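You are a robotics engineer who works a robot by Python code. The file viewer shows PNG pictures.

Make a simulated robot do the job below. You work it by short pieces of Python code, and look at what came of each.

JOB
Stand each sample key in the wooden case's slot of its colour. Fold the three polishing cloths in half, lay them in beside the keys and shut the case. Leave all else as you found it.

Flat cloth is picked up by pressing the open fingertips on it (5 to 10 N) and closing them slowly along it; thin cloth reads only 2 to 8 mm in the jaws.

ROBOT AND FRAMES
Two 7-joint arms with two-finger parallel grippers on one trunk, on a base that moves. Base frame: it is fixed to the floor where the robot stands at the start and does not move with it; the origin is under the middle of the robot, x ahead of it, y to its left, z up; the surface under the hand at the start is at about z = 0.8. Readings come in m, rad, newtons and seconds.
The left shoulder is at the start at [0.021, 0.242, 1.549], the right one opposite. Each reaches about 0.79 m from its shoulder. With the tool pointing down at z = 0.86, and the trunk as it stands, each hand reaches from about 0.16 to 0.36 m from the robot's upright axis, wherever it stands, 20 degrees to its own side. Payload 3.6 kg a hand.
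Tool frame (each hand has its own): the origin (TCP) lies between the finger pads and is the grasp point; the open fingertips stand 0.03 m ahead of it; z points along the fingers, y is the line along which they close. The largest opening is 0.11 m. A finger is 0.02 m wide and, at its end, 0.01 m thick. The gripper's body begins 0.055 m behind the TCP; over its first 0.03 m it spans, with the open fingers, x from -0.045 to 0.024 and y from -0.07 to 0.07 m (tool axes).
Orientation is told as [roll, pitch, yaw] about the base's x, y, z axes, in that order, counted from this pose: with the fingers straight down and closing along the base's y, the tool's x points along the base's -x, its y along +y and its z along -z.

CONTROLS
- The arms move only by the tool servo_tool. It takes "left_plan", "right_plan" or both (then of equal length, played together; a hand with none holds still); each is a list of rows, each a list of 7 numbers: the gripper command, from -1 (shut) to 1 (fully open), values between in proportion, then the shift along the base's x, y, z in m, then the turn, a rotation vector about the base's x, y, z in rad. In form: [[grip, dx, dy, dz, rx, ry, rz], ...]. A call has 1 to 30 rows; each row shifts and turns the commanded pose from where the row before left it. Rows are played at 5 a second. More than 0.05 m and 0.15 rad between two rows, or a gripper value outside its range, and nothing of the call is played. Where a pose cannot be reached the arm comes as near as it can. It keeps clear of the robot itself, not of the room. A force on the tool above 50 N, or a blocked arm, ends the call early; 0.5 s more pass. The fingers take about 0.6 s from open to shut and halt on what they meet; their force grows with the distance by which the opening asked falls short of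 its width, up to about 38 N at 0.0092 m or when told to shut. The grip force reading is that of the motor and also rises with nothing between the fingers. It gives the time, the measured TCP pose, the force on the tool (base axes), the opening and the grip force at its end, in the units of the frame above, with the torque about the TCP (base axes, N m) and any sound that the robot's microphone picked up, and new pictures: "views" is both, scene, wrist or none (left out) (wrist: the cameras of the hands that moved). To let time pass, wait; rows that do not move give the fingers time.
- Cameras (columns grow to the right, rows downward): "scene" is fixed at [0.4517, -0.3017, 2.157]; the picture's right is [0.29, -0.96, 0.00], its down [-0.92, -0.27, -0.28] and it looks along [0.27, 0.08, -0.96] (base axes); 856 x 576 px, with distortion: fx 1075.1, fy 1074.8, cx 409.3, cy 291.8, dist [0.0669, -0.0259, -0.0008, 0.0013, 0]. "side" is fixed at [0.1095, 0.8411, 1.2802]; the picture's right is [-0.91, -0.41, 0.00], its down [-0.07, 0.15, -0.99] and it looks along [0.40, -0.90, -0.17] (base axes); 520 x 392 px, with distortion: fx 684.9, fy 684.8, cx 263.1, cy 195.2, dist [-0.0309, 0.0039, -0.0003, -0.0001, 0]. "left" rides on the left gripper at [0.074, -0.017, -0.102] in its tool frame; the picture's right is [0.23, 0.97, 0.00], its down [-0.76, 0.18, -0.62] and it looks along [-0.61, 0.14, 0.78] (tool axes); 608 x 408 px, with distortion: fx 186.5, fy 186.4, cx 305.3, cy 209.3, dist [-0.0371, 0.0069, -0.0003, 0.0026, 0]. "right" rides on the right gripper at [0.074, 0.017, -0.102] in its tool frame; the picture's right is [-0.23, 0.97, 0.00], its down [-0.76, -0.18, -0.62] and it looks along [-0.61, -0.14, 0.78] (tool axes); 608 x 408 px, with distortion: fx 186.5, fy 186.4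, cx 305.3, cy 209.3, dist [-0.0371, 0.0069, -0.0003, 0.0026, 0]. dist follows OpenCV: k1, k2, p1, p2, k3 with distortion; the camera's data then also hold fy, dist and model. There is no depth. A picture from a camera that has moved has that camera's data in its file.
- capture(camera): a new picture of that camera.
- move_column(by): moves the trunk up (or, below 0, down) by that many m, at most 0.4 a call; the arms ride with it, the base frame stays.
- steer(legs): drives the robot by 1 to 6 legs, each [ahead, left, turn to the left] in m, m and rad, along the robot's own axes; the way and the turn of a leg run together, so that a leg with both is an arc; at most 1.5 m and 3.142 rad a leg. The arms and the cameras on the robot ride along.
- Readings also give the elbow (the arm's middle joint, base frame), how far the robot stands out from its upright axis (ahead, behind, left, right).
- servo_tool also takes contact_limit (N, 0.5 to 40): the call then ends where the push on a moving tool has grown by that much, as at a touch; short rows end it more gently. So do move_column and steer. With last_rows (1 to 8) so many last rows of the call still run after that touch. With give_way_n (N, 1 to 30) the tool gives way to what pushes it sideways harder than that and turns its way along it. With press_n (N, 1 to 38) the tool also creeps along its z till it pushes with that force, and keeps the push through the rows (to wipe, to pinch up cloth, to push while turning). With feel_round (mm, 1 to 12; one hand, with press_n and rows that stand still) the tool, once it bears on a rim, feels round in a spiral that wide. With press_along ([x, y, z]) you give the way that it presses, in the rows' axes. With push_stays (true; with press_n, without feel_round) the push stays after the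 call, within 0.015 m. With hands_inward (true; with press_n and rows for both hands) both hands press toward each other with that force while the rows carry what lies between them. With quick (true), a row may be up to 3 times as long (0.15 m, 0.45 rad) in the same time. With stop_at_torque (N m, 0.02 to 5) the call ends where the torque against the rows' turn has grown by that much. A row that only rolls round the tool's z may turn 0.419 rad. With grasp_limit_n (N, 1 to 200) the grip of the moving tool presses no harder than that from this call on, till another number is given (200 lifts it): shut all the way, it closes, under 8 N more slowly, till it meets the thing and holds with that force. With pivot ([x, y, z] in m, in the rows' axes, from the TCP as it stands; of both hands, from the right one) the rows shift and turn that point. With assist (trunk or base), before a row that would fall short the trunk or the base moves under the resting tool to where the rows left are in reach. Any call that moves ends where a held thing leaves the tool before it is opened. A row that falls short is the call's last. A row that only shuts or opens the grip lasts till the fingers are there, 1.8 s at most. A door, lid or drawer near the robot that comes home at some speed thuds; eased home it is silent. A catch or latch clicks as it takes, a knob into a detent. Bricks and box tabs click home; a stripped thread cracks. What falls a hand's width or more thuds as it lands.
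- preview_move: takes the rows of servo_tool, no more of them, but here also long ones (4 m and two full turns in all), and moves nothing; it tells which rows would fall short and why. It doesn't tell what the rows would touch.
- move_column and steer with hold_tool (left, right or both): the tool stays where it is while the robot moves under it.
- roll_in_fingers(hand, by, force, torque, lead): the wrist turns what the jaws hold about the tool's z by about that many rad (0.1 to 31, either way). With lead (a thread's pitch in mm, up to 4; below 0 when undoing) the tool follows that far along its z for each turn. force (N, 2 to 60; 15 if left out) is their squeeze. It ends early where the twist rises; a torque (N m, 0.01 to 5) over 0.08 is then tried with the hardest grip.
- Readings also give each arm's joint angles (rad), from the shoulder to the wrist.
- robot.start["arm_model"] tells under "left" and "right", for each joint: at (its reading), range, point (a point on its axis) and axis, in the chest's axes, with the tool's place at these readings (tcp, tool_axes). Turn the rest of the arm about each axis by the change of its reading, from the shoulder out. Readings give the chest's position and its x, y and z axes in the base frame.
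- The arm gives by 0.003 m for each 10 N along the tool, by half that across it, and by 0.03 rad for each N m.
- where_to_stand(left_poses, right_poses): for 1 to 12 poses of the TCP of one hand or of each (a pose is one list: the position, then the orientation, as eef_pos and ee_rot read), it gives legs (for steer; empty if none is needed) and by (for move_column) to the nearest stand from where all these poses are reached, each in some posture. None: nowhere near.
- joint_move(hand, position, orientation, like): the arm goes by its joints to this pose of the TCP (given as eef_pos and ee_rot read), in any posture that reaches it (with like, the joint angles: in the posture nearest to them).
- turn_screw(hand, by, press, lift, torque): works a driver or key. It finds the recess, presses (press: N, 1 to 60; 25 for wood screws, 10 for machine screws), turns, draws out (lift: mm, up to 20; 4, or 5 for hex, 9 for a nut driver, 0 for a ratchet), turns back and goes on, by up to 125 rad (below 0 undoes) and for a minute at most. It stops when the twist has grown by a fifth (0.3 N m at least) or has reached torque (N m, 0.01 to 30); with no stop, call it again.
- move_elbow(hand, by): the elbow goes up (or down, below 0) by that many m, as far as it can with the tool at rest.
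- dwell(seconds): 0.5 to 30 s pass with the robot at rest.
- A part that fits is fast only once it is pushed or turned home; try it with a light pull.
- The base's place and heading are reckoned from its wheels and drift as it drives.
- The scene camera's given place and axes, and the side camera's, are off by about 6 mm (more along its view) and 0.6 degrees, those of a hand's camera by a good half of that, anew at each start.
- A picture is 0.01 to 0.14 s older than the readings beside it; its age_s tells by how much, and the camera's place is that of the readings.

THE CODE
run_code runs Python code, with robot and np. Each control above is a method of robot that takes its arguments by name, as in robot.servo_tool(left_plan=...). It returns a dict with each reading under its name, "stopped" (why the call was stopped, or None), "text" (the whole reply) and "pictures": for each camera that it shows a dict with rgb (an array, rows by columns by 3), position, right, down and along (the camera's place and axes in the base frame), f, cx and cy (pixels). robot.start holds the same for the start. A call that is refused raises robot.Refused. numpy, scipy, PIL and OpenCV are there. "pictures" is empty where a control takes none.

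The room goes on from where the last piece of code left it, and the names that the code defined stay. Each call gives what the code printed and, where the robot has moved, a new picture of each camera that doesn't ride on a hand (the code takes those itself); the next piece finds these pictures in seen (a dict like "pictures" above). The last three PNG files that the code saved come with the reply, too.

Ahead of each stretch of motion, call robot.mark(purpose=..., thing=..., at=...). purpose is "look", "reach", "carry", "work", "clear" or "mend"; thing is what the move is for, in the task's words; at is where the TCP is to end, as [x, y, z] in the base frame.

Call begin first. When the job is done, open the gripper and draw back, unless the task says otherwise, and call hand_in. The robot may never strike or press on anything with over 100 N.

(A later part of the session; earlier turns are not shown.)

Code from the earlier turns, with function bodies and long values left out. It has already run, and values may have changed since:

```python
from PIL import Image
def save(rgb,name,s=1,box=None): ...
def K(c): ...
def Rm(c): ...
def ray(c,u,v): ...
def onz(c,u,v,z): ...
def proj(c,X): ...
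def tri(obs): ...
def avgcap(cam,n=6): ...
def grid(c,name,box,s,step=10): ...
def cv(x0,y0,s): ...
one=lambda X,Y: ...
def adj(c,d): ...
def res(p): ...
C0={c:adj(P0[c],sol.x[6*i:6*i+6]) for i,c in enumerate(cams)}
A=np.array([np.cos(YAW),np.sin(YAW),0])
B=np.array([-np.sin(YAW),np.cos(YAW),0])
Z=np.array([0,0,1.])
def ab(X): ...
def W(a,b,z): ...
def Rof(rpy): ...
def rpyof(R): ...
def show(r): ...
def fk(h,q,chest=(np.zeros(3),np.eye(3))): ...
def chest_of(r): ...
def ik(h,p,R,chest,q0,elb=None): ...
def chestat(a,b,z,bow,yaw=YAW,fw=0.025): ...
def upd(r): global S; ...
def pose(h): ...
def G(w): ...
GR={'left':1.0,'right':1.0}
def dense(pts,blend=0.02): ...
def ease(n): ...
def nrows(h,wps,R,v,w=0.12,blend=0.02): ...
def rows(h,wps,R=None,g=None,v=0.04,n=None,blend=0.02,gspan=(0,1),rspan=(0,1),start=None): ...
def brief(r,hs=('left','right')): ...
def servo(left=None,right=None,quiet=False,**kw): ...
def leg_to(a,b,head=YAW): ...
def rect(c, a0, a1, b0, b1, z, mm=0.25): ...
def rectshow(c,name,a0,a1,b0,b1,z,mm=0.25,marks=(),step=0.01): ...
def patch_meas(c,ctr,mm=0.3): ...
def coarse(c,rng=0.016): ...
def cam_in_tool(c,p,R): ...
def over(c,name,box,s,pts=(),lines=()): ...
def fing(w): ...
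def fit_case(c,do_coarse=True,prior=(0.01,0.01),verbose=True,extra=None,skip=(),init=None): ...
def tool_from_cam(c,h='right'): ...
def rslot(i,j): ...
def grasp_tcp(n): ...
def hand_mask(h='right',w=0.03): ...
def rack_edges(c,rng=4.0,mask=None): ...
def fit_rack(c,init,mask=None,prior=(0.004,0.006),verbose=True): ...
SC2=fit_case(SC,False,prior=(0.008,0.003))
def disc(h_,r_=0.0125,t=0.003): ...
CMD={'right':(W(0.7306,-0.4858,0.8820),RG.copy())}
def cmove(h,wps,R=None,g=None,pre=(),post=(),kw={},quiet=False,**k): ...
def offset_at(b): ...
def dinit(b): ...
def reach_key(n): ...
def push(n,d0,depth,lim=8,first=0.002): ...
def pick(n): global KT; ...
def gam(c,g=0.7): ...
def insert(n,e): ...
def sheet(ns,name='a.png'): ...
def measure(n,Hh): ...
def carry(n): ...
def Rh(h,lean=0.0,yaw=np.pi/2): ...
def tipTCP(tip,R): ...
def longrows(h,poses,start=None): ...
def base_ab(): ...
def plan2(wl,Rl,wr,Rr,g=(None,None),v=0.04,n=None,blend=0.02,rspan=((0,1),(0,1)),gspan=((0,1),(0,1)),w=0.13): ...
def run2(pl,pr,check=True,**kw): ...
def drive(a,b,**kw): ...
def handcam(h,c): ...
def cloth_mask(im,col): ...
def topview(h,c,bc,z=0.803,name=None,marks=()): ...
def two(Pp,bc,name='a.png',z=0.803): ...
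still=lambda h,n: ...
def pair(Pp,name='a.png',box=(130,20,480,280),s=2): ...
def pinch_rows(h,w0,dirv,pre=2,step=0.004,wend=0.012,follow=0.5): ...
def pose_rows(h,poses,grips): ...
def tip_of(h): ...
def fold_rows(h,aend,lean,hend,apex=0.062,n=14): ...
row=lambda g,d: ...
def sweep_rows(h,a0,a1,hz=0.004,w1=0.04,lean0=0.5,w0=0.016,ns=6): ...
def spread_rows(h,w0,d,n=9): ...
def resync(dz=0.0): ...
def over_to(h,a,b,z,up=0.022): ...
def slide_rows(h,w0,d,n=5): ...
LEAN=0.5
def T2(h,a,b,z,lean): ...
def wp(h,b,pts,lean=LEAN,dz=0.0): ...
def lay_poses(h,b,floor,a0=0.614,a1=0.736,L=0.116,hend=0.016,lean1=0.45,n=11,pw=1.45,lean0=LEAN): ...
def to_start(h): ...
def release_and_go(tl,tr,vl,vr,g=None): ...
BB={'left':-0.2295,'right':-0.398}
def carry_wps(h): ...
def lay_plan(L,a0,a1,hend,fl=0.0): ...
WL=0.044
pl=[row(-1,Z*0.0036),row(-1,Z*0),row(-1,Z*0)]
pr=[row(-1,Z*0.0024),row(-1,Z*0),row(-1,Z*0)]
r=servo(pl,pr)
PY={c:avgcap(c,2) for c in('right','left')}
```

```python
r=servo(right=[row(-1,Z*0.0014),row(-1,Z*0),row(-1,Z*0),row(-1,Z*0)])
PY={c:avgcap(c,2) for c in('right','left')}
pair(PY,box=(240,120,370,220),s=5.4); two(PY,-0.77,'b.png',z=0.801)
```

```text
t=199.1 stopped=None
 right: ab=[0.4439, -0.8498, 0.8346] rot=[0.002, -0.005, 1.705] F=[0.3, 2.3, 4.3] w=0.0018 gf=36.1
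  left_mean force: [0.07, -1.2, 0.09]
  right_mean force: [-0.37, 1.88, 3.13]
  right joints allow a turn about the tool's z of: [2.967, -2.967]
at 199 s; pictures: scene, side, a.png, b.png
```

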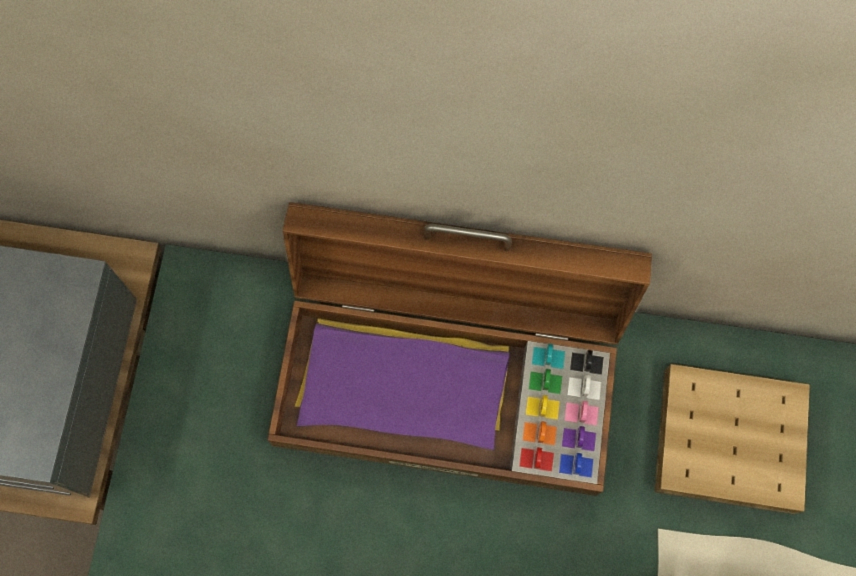

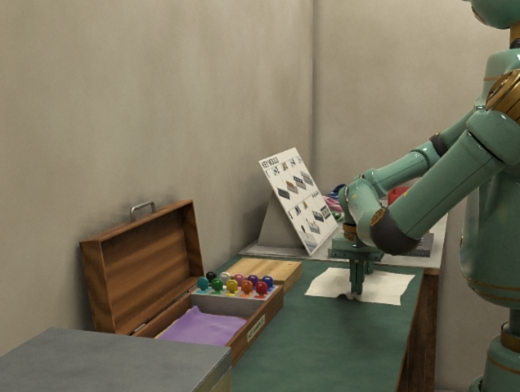

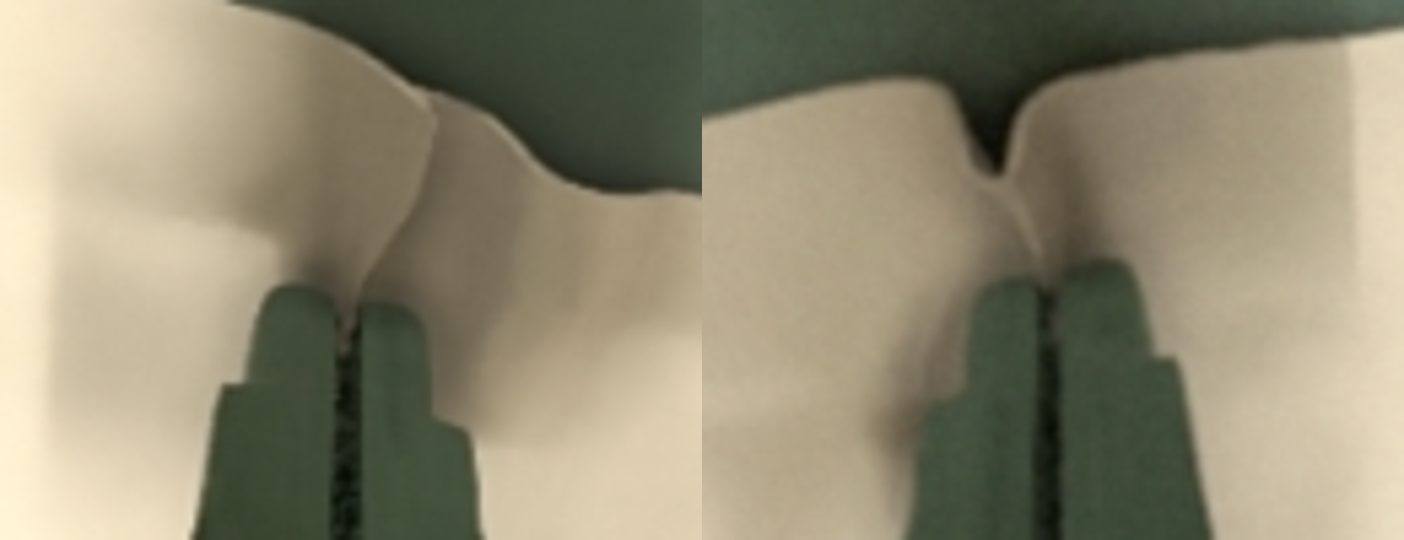

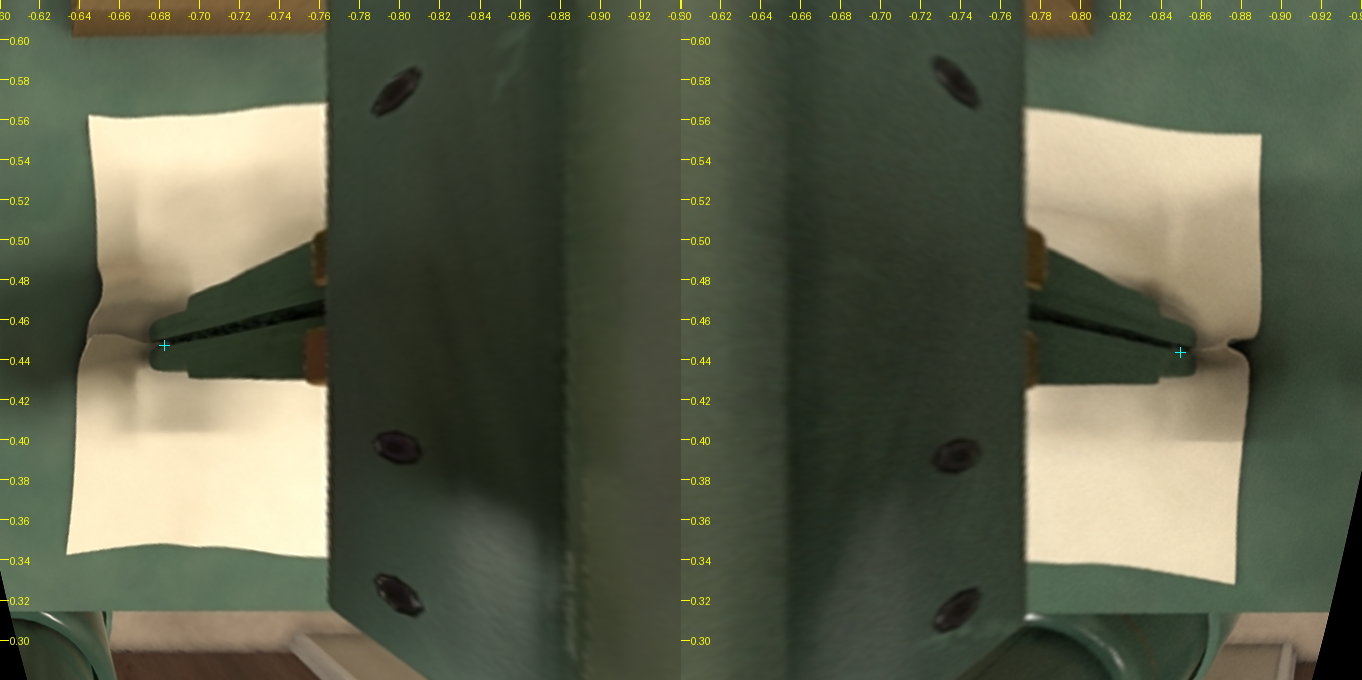

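```python
CMD['left']=(pose('left')[0],Rh('left'));CMD['right']=(pose('right')[0]-Z*0.002,Rh('right'))
db=base_ab()[1]+0.315
def lift_wps(h):
    t=ab(tip_of(h)); dz=0 if h=='left' else -0.0015
    return [T2(h,t[0],t[1],0.94+dz,0.1),T2(h,0.52,BB[h]+db,0.97+dz,LEAN)]
pl,pr=plan2(lift_wps('left'),Rh('left',LEAN),lift_wps('right'),Rh('right',LEAN),v=0.024,blend=0.03,rspan=((0.2,1),(0.2,1)))
robot.mark(purpose="carry",thing="white polishing cloth",at=list(map(float,W(0.712,-0.398,0.856))))
r=run2(pl,pr)
PY={c:avgcap(c,3) for c in('right','left','side')}
pair(PY,box=(130,20,480,280),s=2); grid(gam(PY['side']),'c.png',(230,190,400,360),5)
```

```text
t=202.6 stopped=None
 left: ab=[0.505, -0.5127, 0.9963] rot=[0.502, -0.002, -1.438] F=[0.8, -3.8, -0.2] w=0.0021 gf=37.9
 right: ab=[0.5044, -0.6818, 0.9954] rot=[-0.501, -0.007, 1.707] F=[-1.0, 3.0, 0.6] w=0.0018 gf=36.5
  left joints allow a turn about the tool's z of: [3.665, -2.967]
  right joints allow a turn about the tool's z of: [2.967, -3.665]
 elbows [ 0.364 -0.243  1.071] [ 0.39  -0.97   1.131]
at 204 s; pictures: scene, side, a.png, c.png
```

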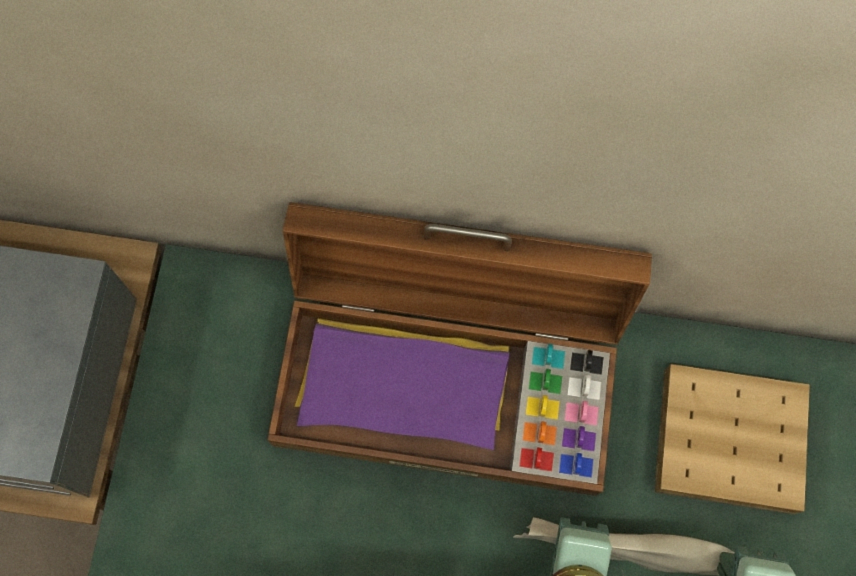

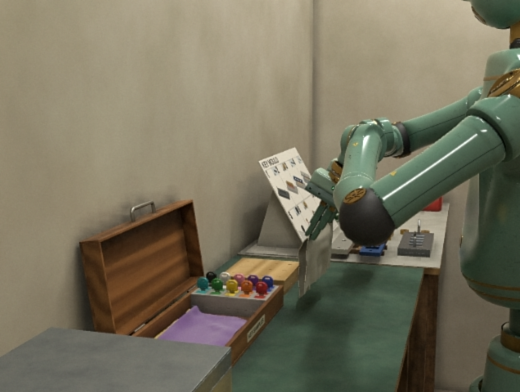

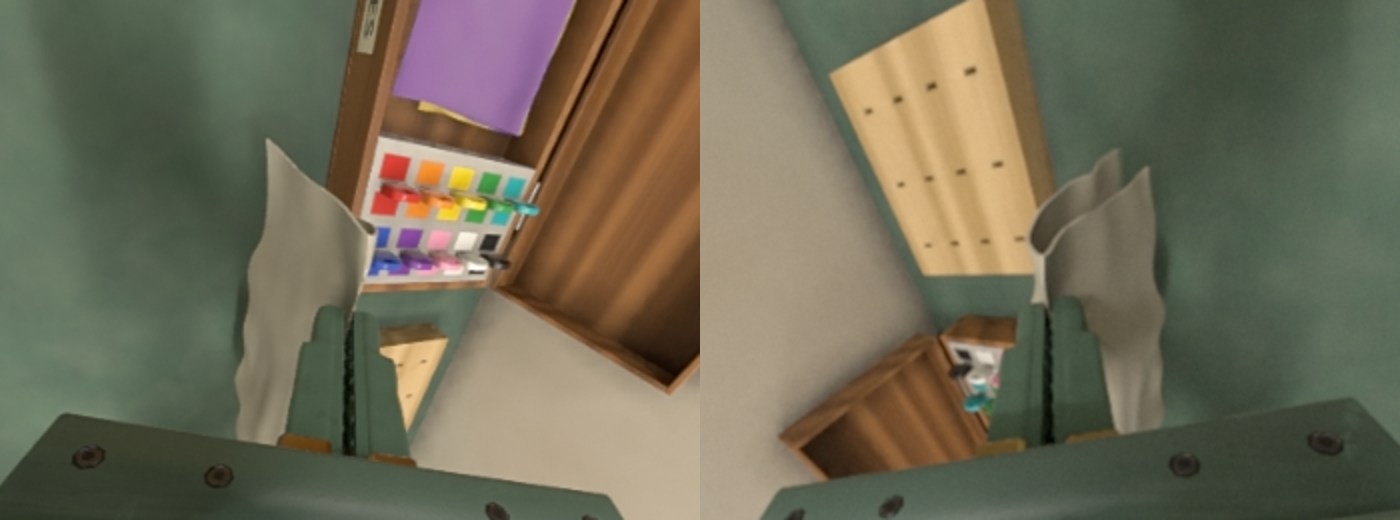

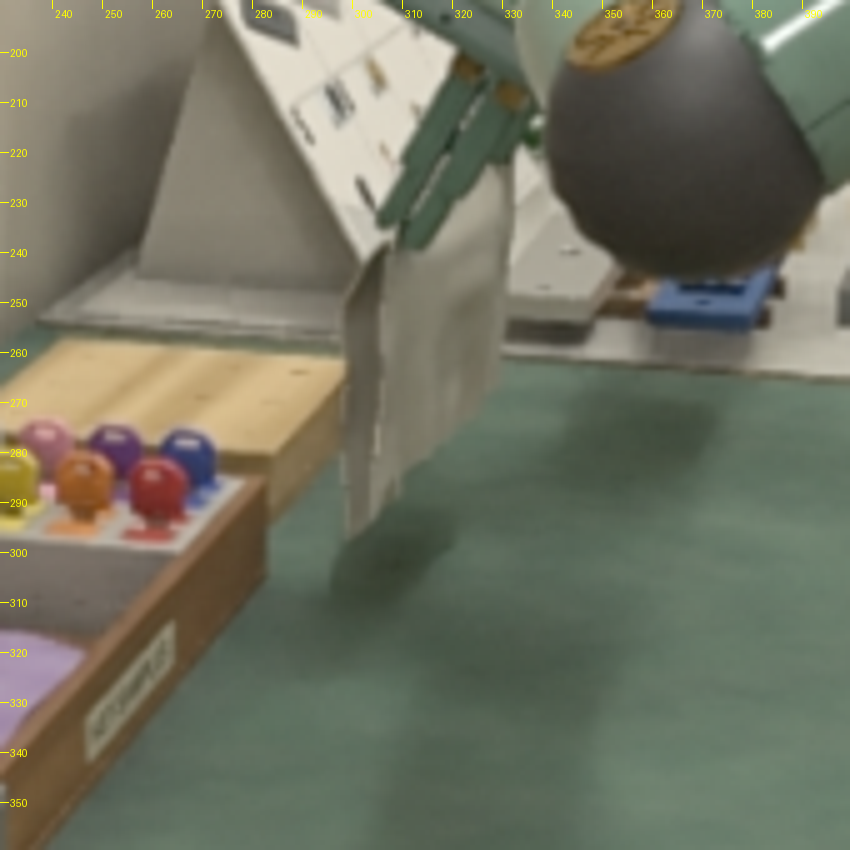

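```python
drive(0.07,-0.315)
PY={c:avgcap(c,2) for c in('right','left','side','scene')}
ims=[np.array(rectshow(handcam(h,PY[h]),None,0.56,0.80,-0.50,-0.14,0.8445,0.5,marks=[ab(pose(h)[0])[:2]],step=0.02)) for h in('left','right')]
Image.fromarray(np.hstack(ims)).save('a.png')
grid(gam(PY['side']),'c.png',(200,220,370,392),5)
```

```text
t=206.4 stopped=None
 left: ab=[0.5023, -0.2283, 0.9964] rot=[0.503, -0.002, -1.431] F=[1.0, -3.9, -0.5] w=0.0021 gf=38.2
 right: ab=[0.5033, -0.3974, 0.9955] rot=[-0.501, -0.007, 1.714] F=[-0.5, 2.8, 0.7] w=0.0018 gf=36.7
base [ 0.0694687  -0.31702295] [0.1112, -0.3049, 0.139]
at 208 s; pictures: scene, side, a.png, c.png
```

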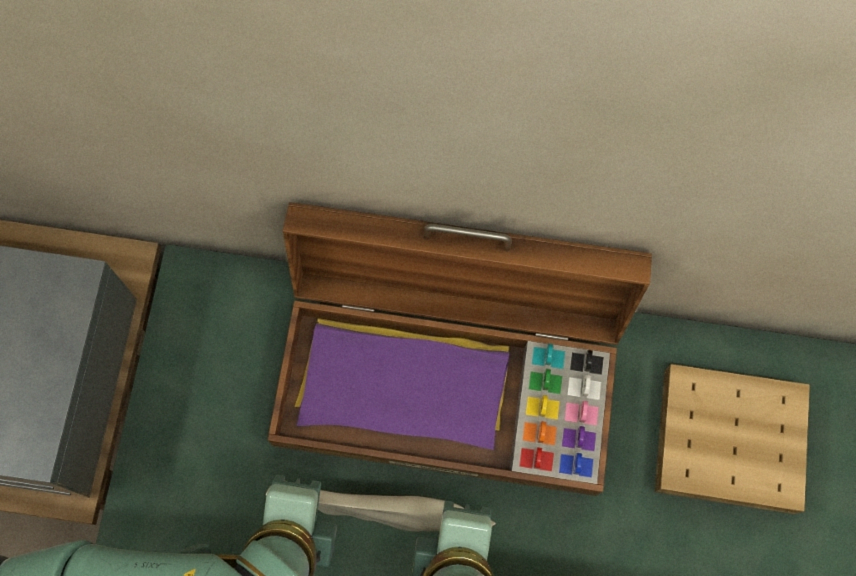

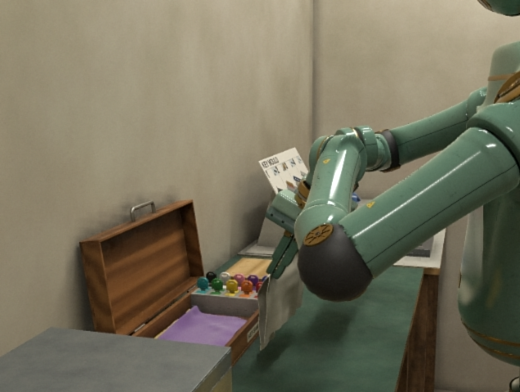

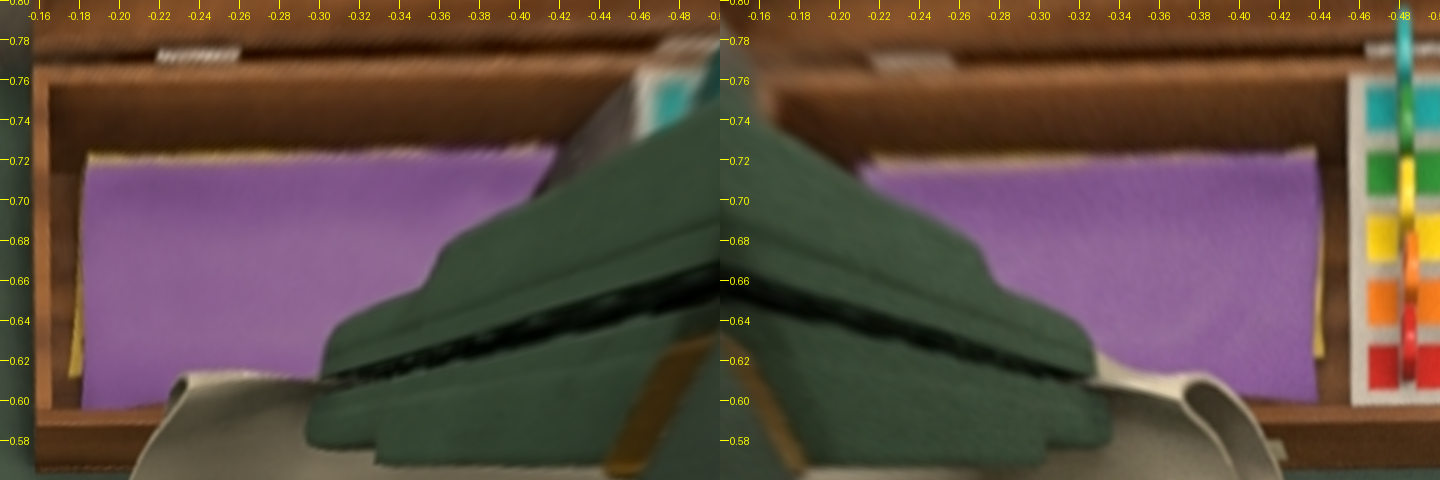

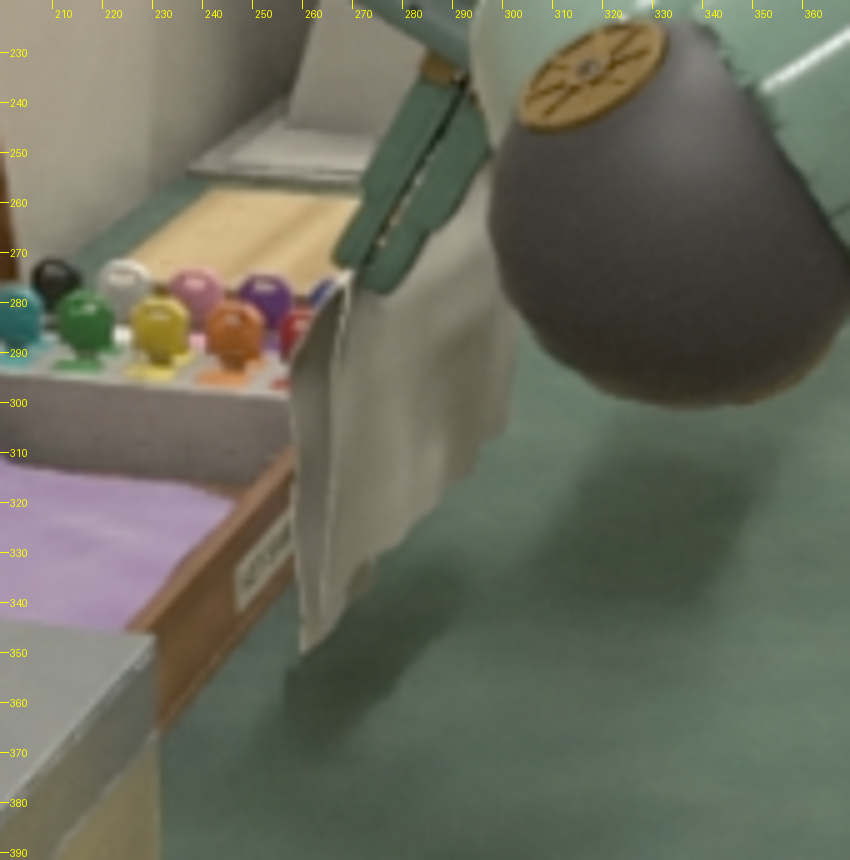

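```python
for h in('left','right'): CMD[h]=(pose(h)[0],pose(h)[1])
BB={'left':-0.2305,'right':-0.3965}
def in_wps(h):
    dz=0 if h=='left' else -0.0015
    return [T2(h,0.617,BB[h],0.972+dz,LEAN),T2(h,0.616,BB[h],0.939+dz,LEAN)]
pl,pr=plan2(in_wps('left'),Rh('left',LEAN),in_wps('right'),Rh('right',LEAN),v=0.02,blend=0.012)
r=run2(pl,pr)
assert r['stopped'] is None and r['left_gripper_width']>0.001 and r['right_gripper_width']>0.001
PW={c:avgcap(c,1) for c in('right','left')}
pair(PW,'b.png',box=(130,20,480,280),s=2)
r=run2(*lay_plan(0.115,0.609,0.726,0.021,fl=0.001))
PY={c:avgcap(c,3) for c in('right','left','side')}
pair(PY,box=(90,20,520,280),s=1.7)
ims=[np.array(rectshow(handcam('left',PY['left']),None,0.585,0.775,-0.27,-0.15,0.812,0.2,marks=[ab(tip_of('left'))[:2]],step=0.01)),np.array(rectshow(handcam('right',PY['right']),None,0.585,0.775,-0.475,-0.355,0.81,0.2,marks=[ab(tip_of('right'))[:2]],step=0.01))]
Image.fromarray(np.hstack(ims)).save('c.png')
```

```text
t=210.1 stopped=None
 left: ab=[0.6012, -0.2292, 0.965] rot=[0.497, 0.0, -1.438] F=[0.6, -1.5, -0.1] w=0.0021 gf=37.9
 right: ab=[0.601, -0.3956, 0.9635] rot=[-0.503, 0.0, 1.705] F=[-0.1, 0.7, 0.6] w=0.0018 gf=36.7
  left joints allow a turn about the tool's z of: [3.316, -3.491]
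  right joints allow a turn about the tool's z of: [3.491, -3.316]
 elbows [0.369 0.016 1.07 ] [ 0.395 -0.662  1.117]
t=215.0 stopped=None
 left: ab=[0.712, -0.2298, 0.8565] rot=[0.452, -0.002, -1.438] F=[0.6, -1.5, -0.3] w=0.0021 gf=37.7
 right: ab=[0.7125, -0.396, 0.8546] rot=[-0.45, 0.0, 1.707] F=[0.0, 0.4, 0.5] w=0.0018 gf=36.9
  left joints allow a turn about the tool's z of: [2.618, -4.014]
  right joints allow a turn about the tool's z of: [4.014, -2.618]
 elbows [ 0.392 -0.071  1.081] [ 0.405 -0.564  1.098]
at 215 s; pictures: scene, side, b.png, a.png, c.png
```

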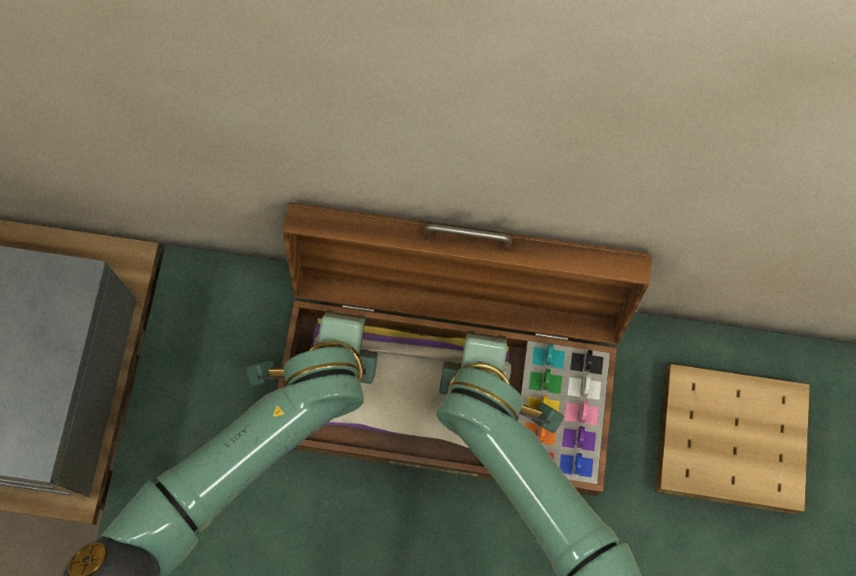

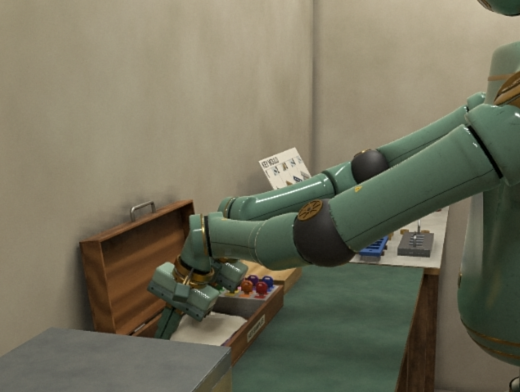

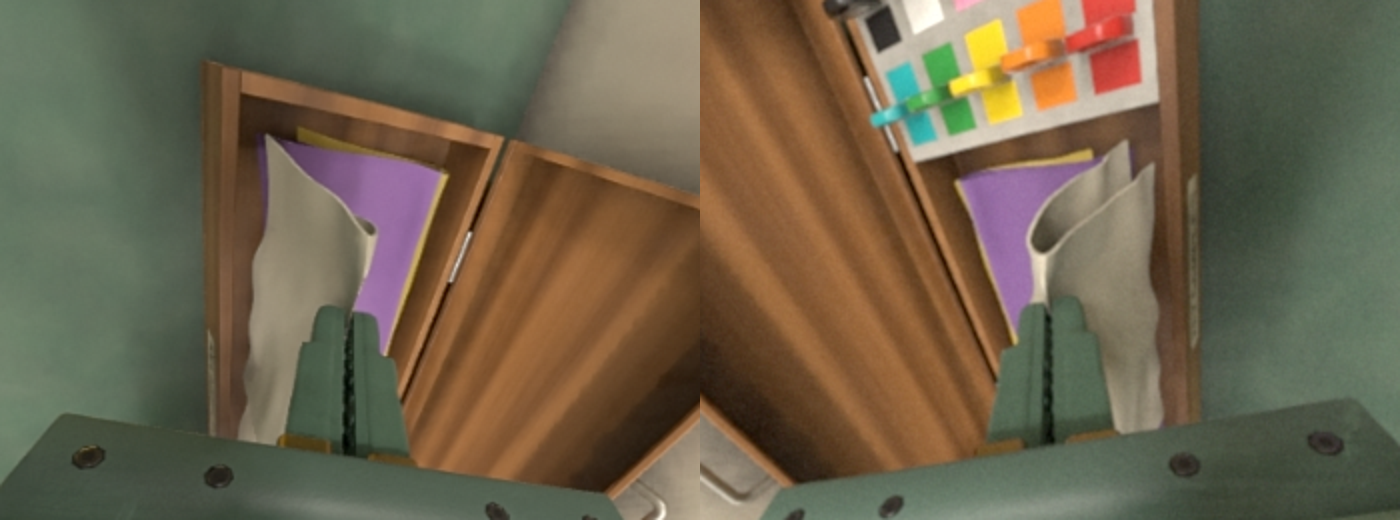

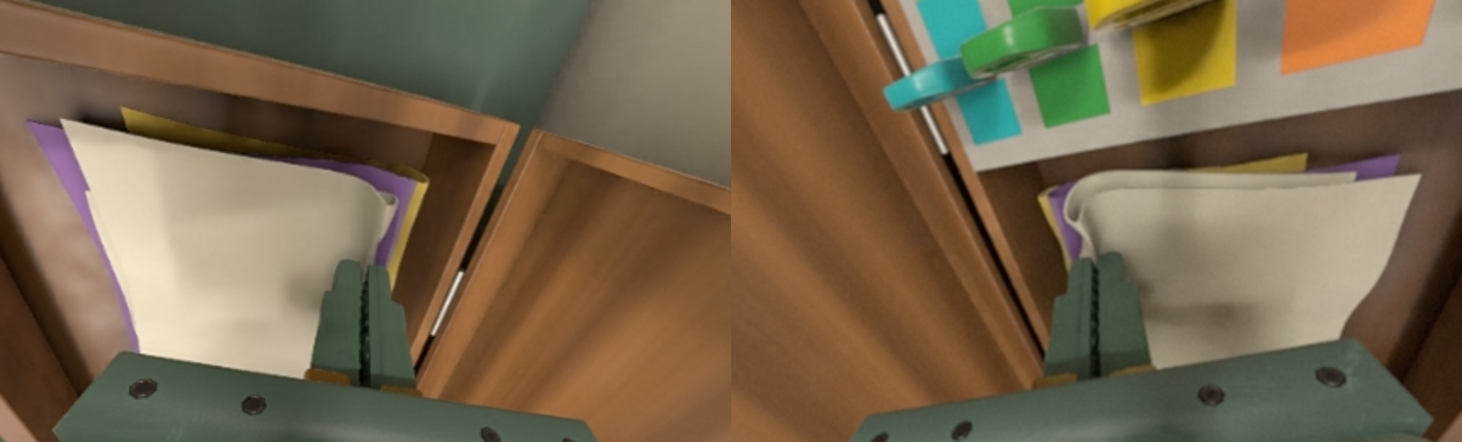

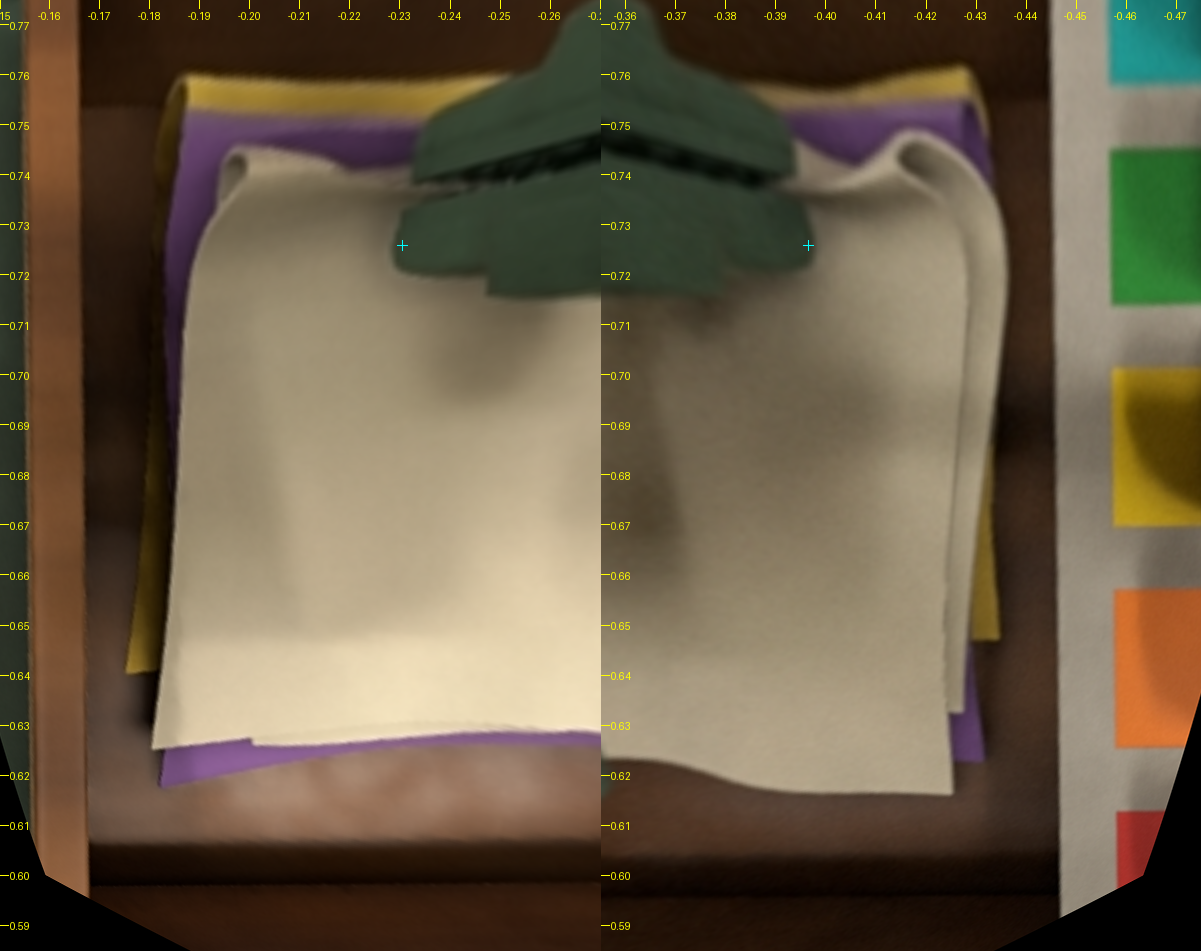

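```python
LAM=1.2; RL=Rh('right',LAM); BAR=W(0.817,-0.361,1.0435)
pre_tip=BAR-0.04*RL[:,2]
GR['left']=GR['right']=G(0.015)
ul=CMD['left'][0]+W(-0.004,0,0.075);ur=CMD['right'][0]+W(-0.004,0,0.075)
tl=W(0.45,-0.12,0.98)
pl,pr=plan2([ul,W(0.58,-0.17,0.97),tl],Rh('left',0.2),[ur,tipTCP(pre_tip,RL)+W(-0.03,-0.01,-0.02),tipTCP(pre_tip,RL)],RL,g=(G(0.03),G(0.018)),v=0.03,blend=0.025,rspan=((0.3,1),(0.25,0.95)),gspan=((0.3,0.6),(0.3,0.6)))
pre=[[G(0.015),0,0,0,0,0,0]]*2
print(len(pl))
robot.mark(purpose="reach",thing="handle of the wooden case's lid",at=list(map(float,BAR-0.02*RL[:,2])))
r=run2(pre+pl,pre+pr)
PH={c:avgcap(c,4) for c in('right','left','side','scene')}
save(PH['right']['rgb'],'r.png',2)
rectshow(dict(SC2,rgb=PH['scene']['rgb']),'a.png',0.56,0.80,-0.60,-0.14,0.812,0.4,step=0.02)
save(PH['left']['rgb'],'l.png',2)
```

```text
14
t=218.8 stopped=None
 left: ab=[0.4496, -0.1194, 0.9795] rot=[0.201, -0.002, -1.438] F=[0.2, 0.0, -0.2] w=0.029 gf=0.0
 right: ab=[0.7511, -0.36, 1.0689] rot=[-1.203, 0.002, 1.703] F=[0.5, -0.7, 0.4] w=0.0178 gf=0.0
  left joints allow a turn about the tool's z of: [3.665, -2.618]
  right joints allow a turn about the tool's z of: [3.491, -4.014]
 elbows [0.305 0.145 1.11 ] [ 0.418 -0.604  1.137]
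at 219 s; pictures: scene, side, r.png, a.png, l.png
```

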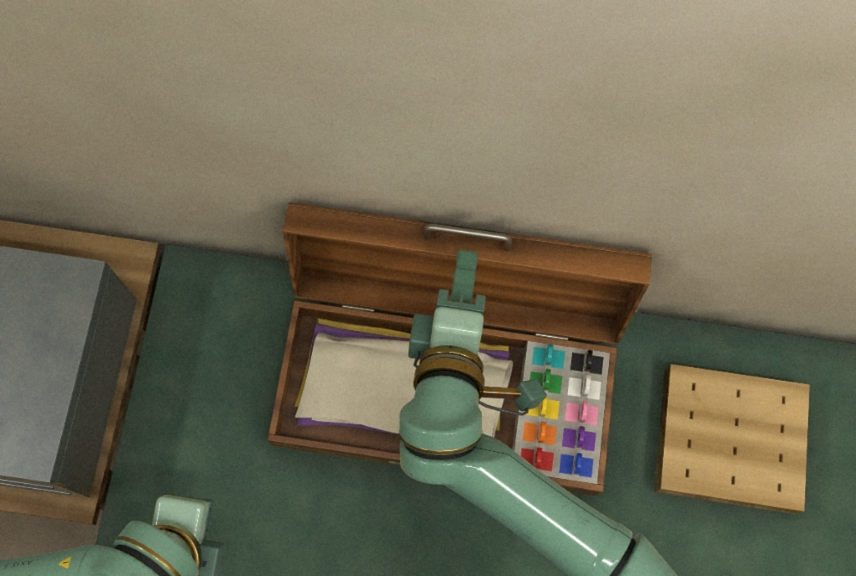

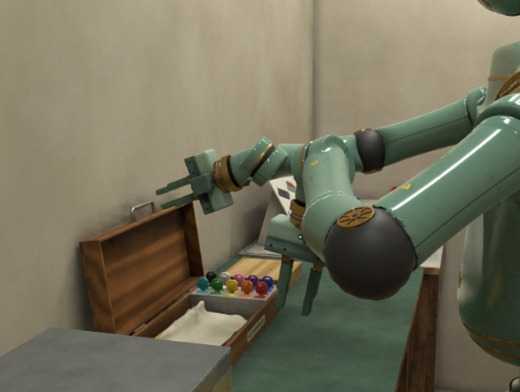

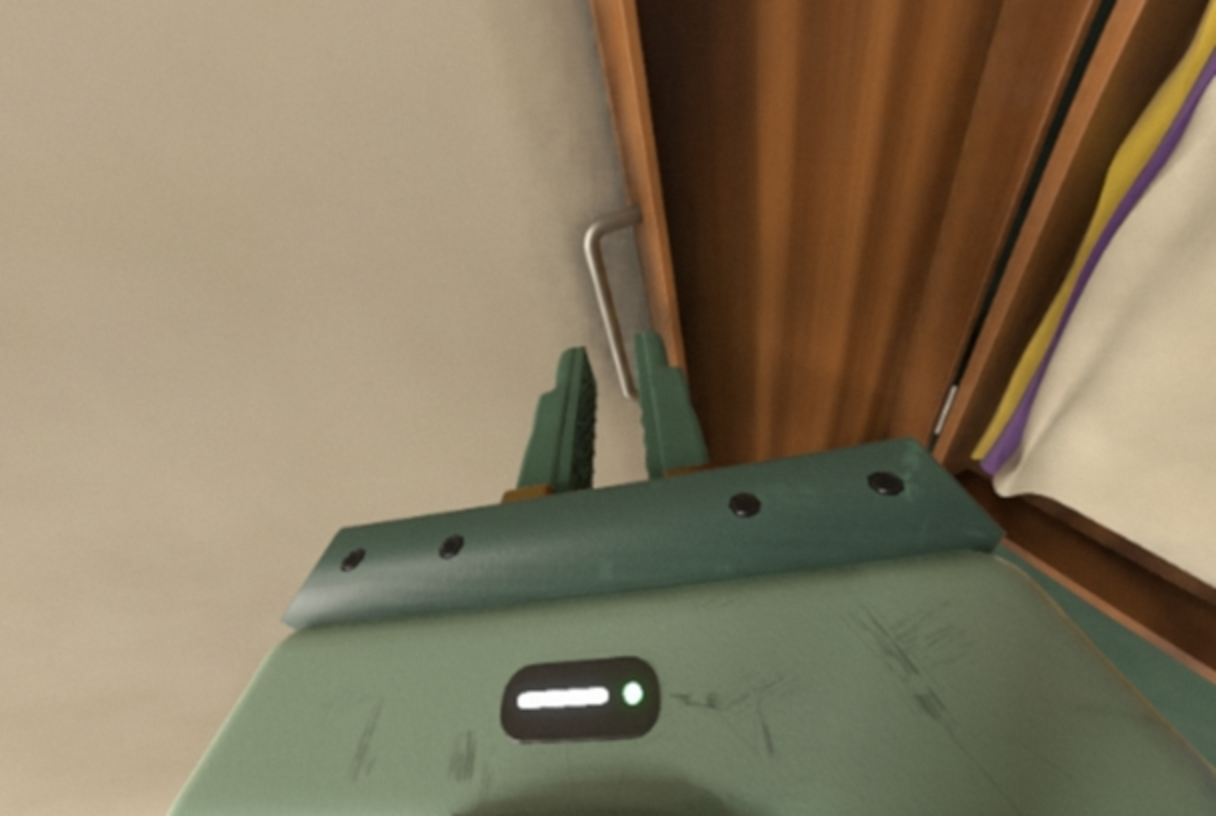

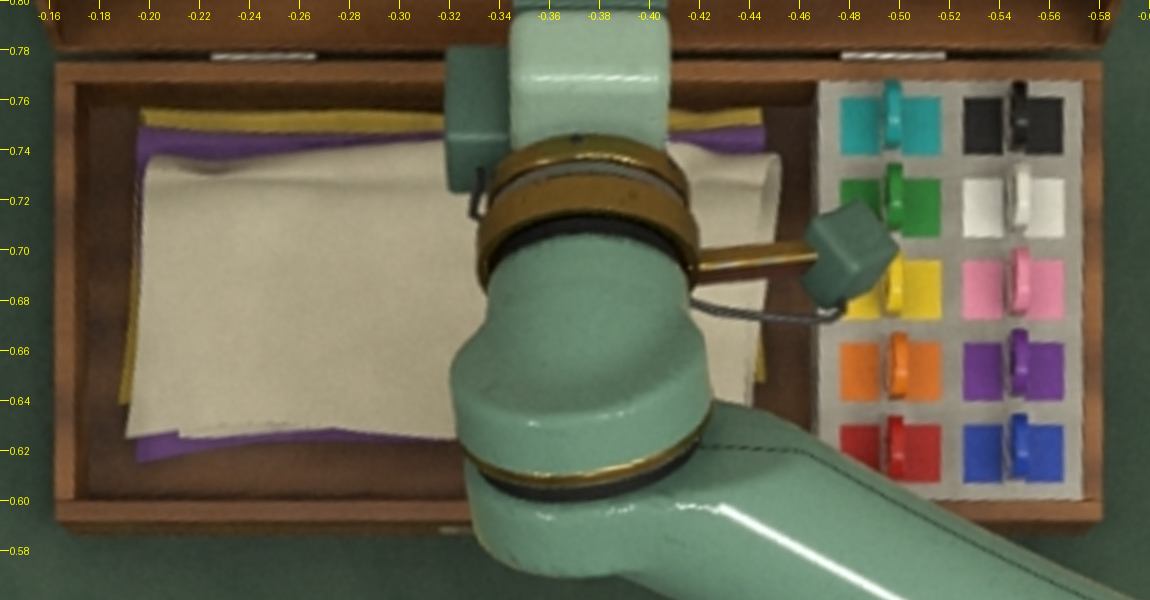

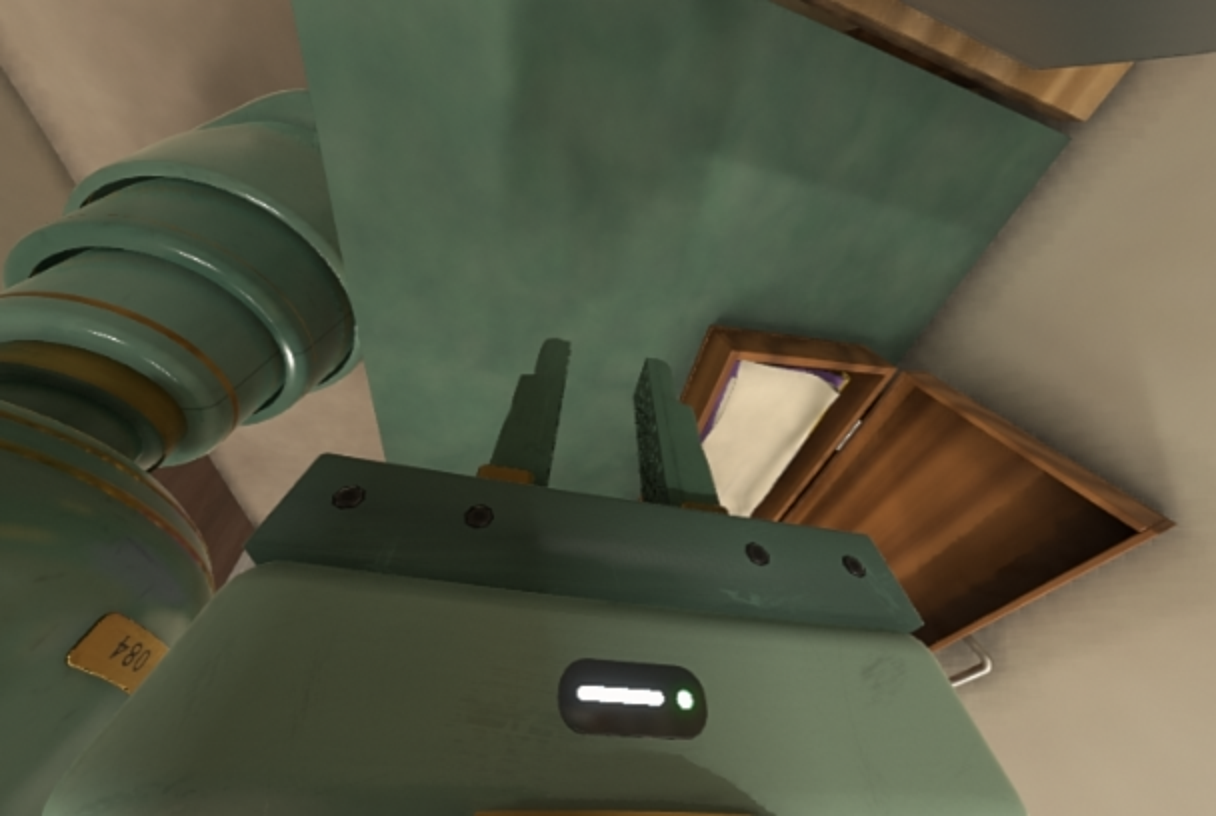

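```python
grid(gam(PH['side'],0.9),'a.png',(140,285,270,355),11)
grid(gam(PH['right'],0.9),'b.png',(470,0,608,300),3.4)
grid(gam(PH['left'],1.0),'c.png',(340,165,450,265),9)
```

```text
at 219 s; pictures: a.png, b.png, c.png
```

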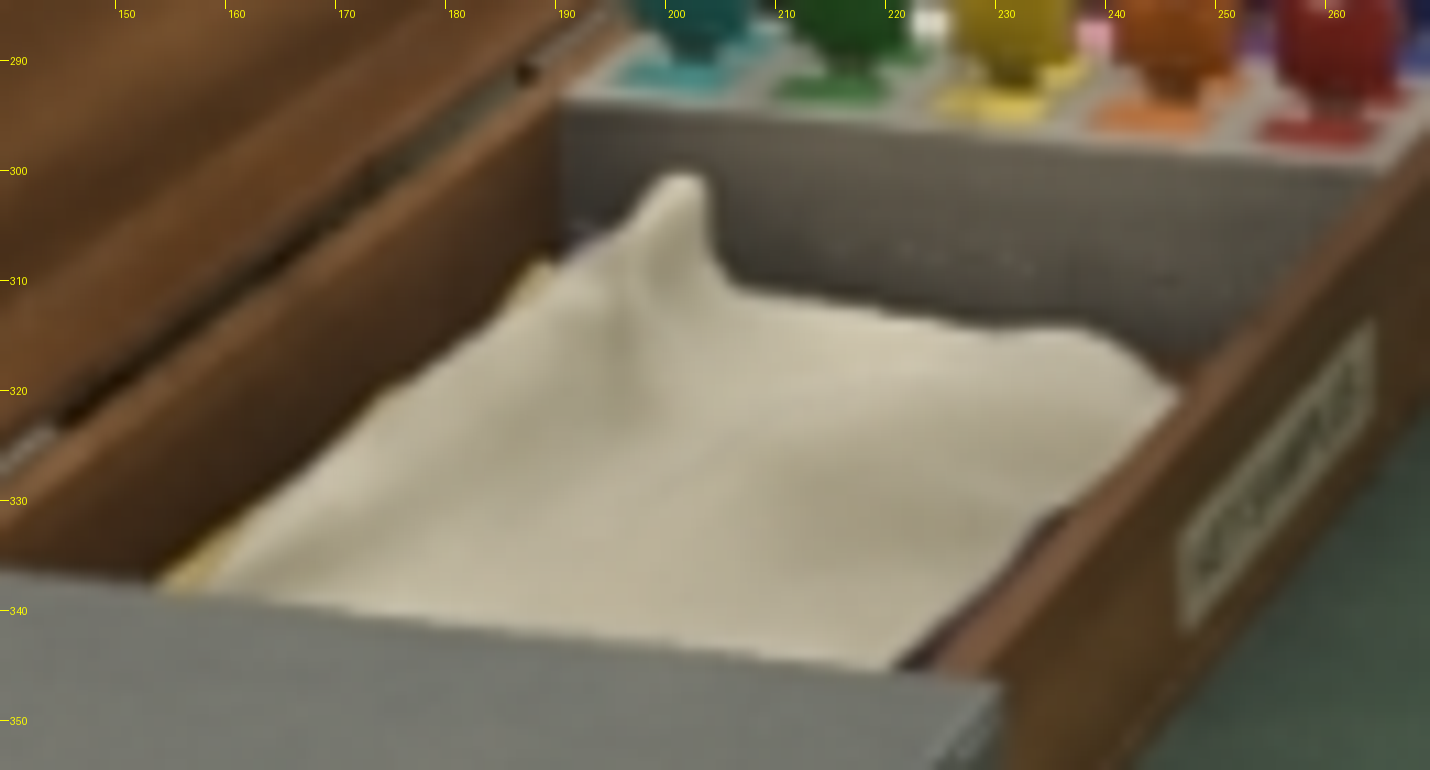

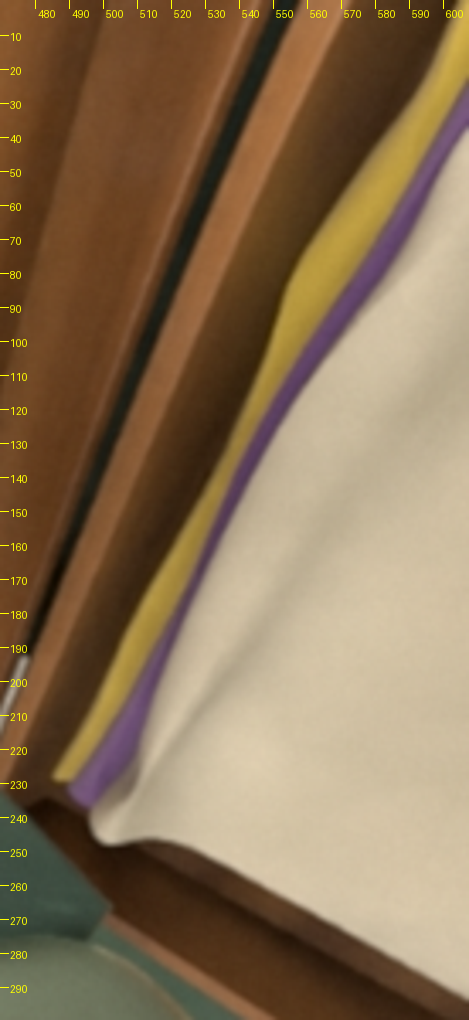

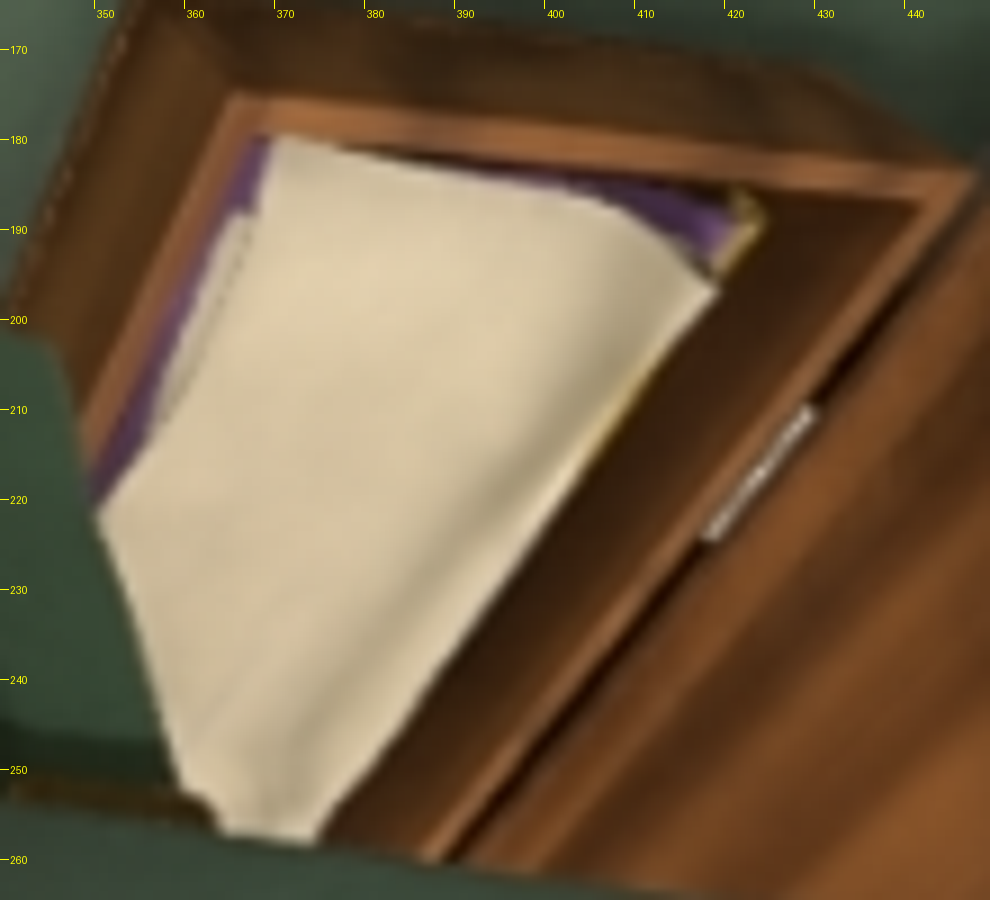

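```python
cr=handcam('right',PH['right'])
HNG=W(0.770,-0.361,0.845)
ls=[[BAR+B*t for t in np.linspace(-0.044,0.044,9)],[HNG+B*t for t in np.linspace(-0.1,0.2,15)],[W(0.7965,-0.361,1.0215)+B*t for t in np.linspace(-0.1,0.2,15)],[W(0.833,-0.361,1.016)+B*t for t in np.linspace(-0.1,0.2,15)]]
over(gam(cr,0.9),'a.png',(270,80,370,215),8,lines=ls)
over(gam(cr,0.9),'b.png',(440,120,540,240),8,lines=ls,pts=[W(0.770,-0.2385+0.02*s_,0.845) for s_ in(1,-1)])
sdc=dict(C0['side'],rgb=PH['side']['rgb']); scc=dict(SC2,rgb=PH['scene']['rgb'])
over(sdc,'c.png',(115,165,215,230),12,pts=[tip_of('right')+W(0,-0.009,-0.0025)],lines=[[BAR+W(0,-0.009,-0.0025)+B*t for t in(-0.044,0.044)]])
```

```text
at 219 s; pictures: a.png, b.png, c.png
```

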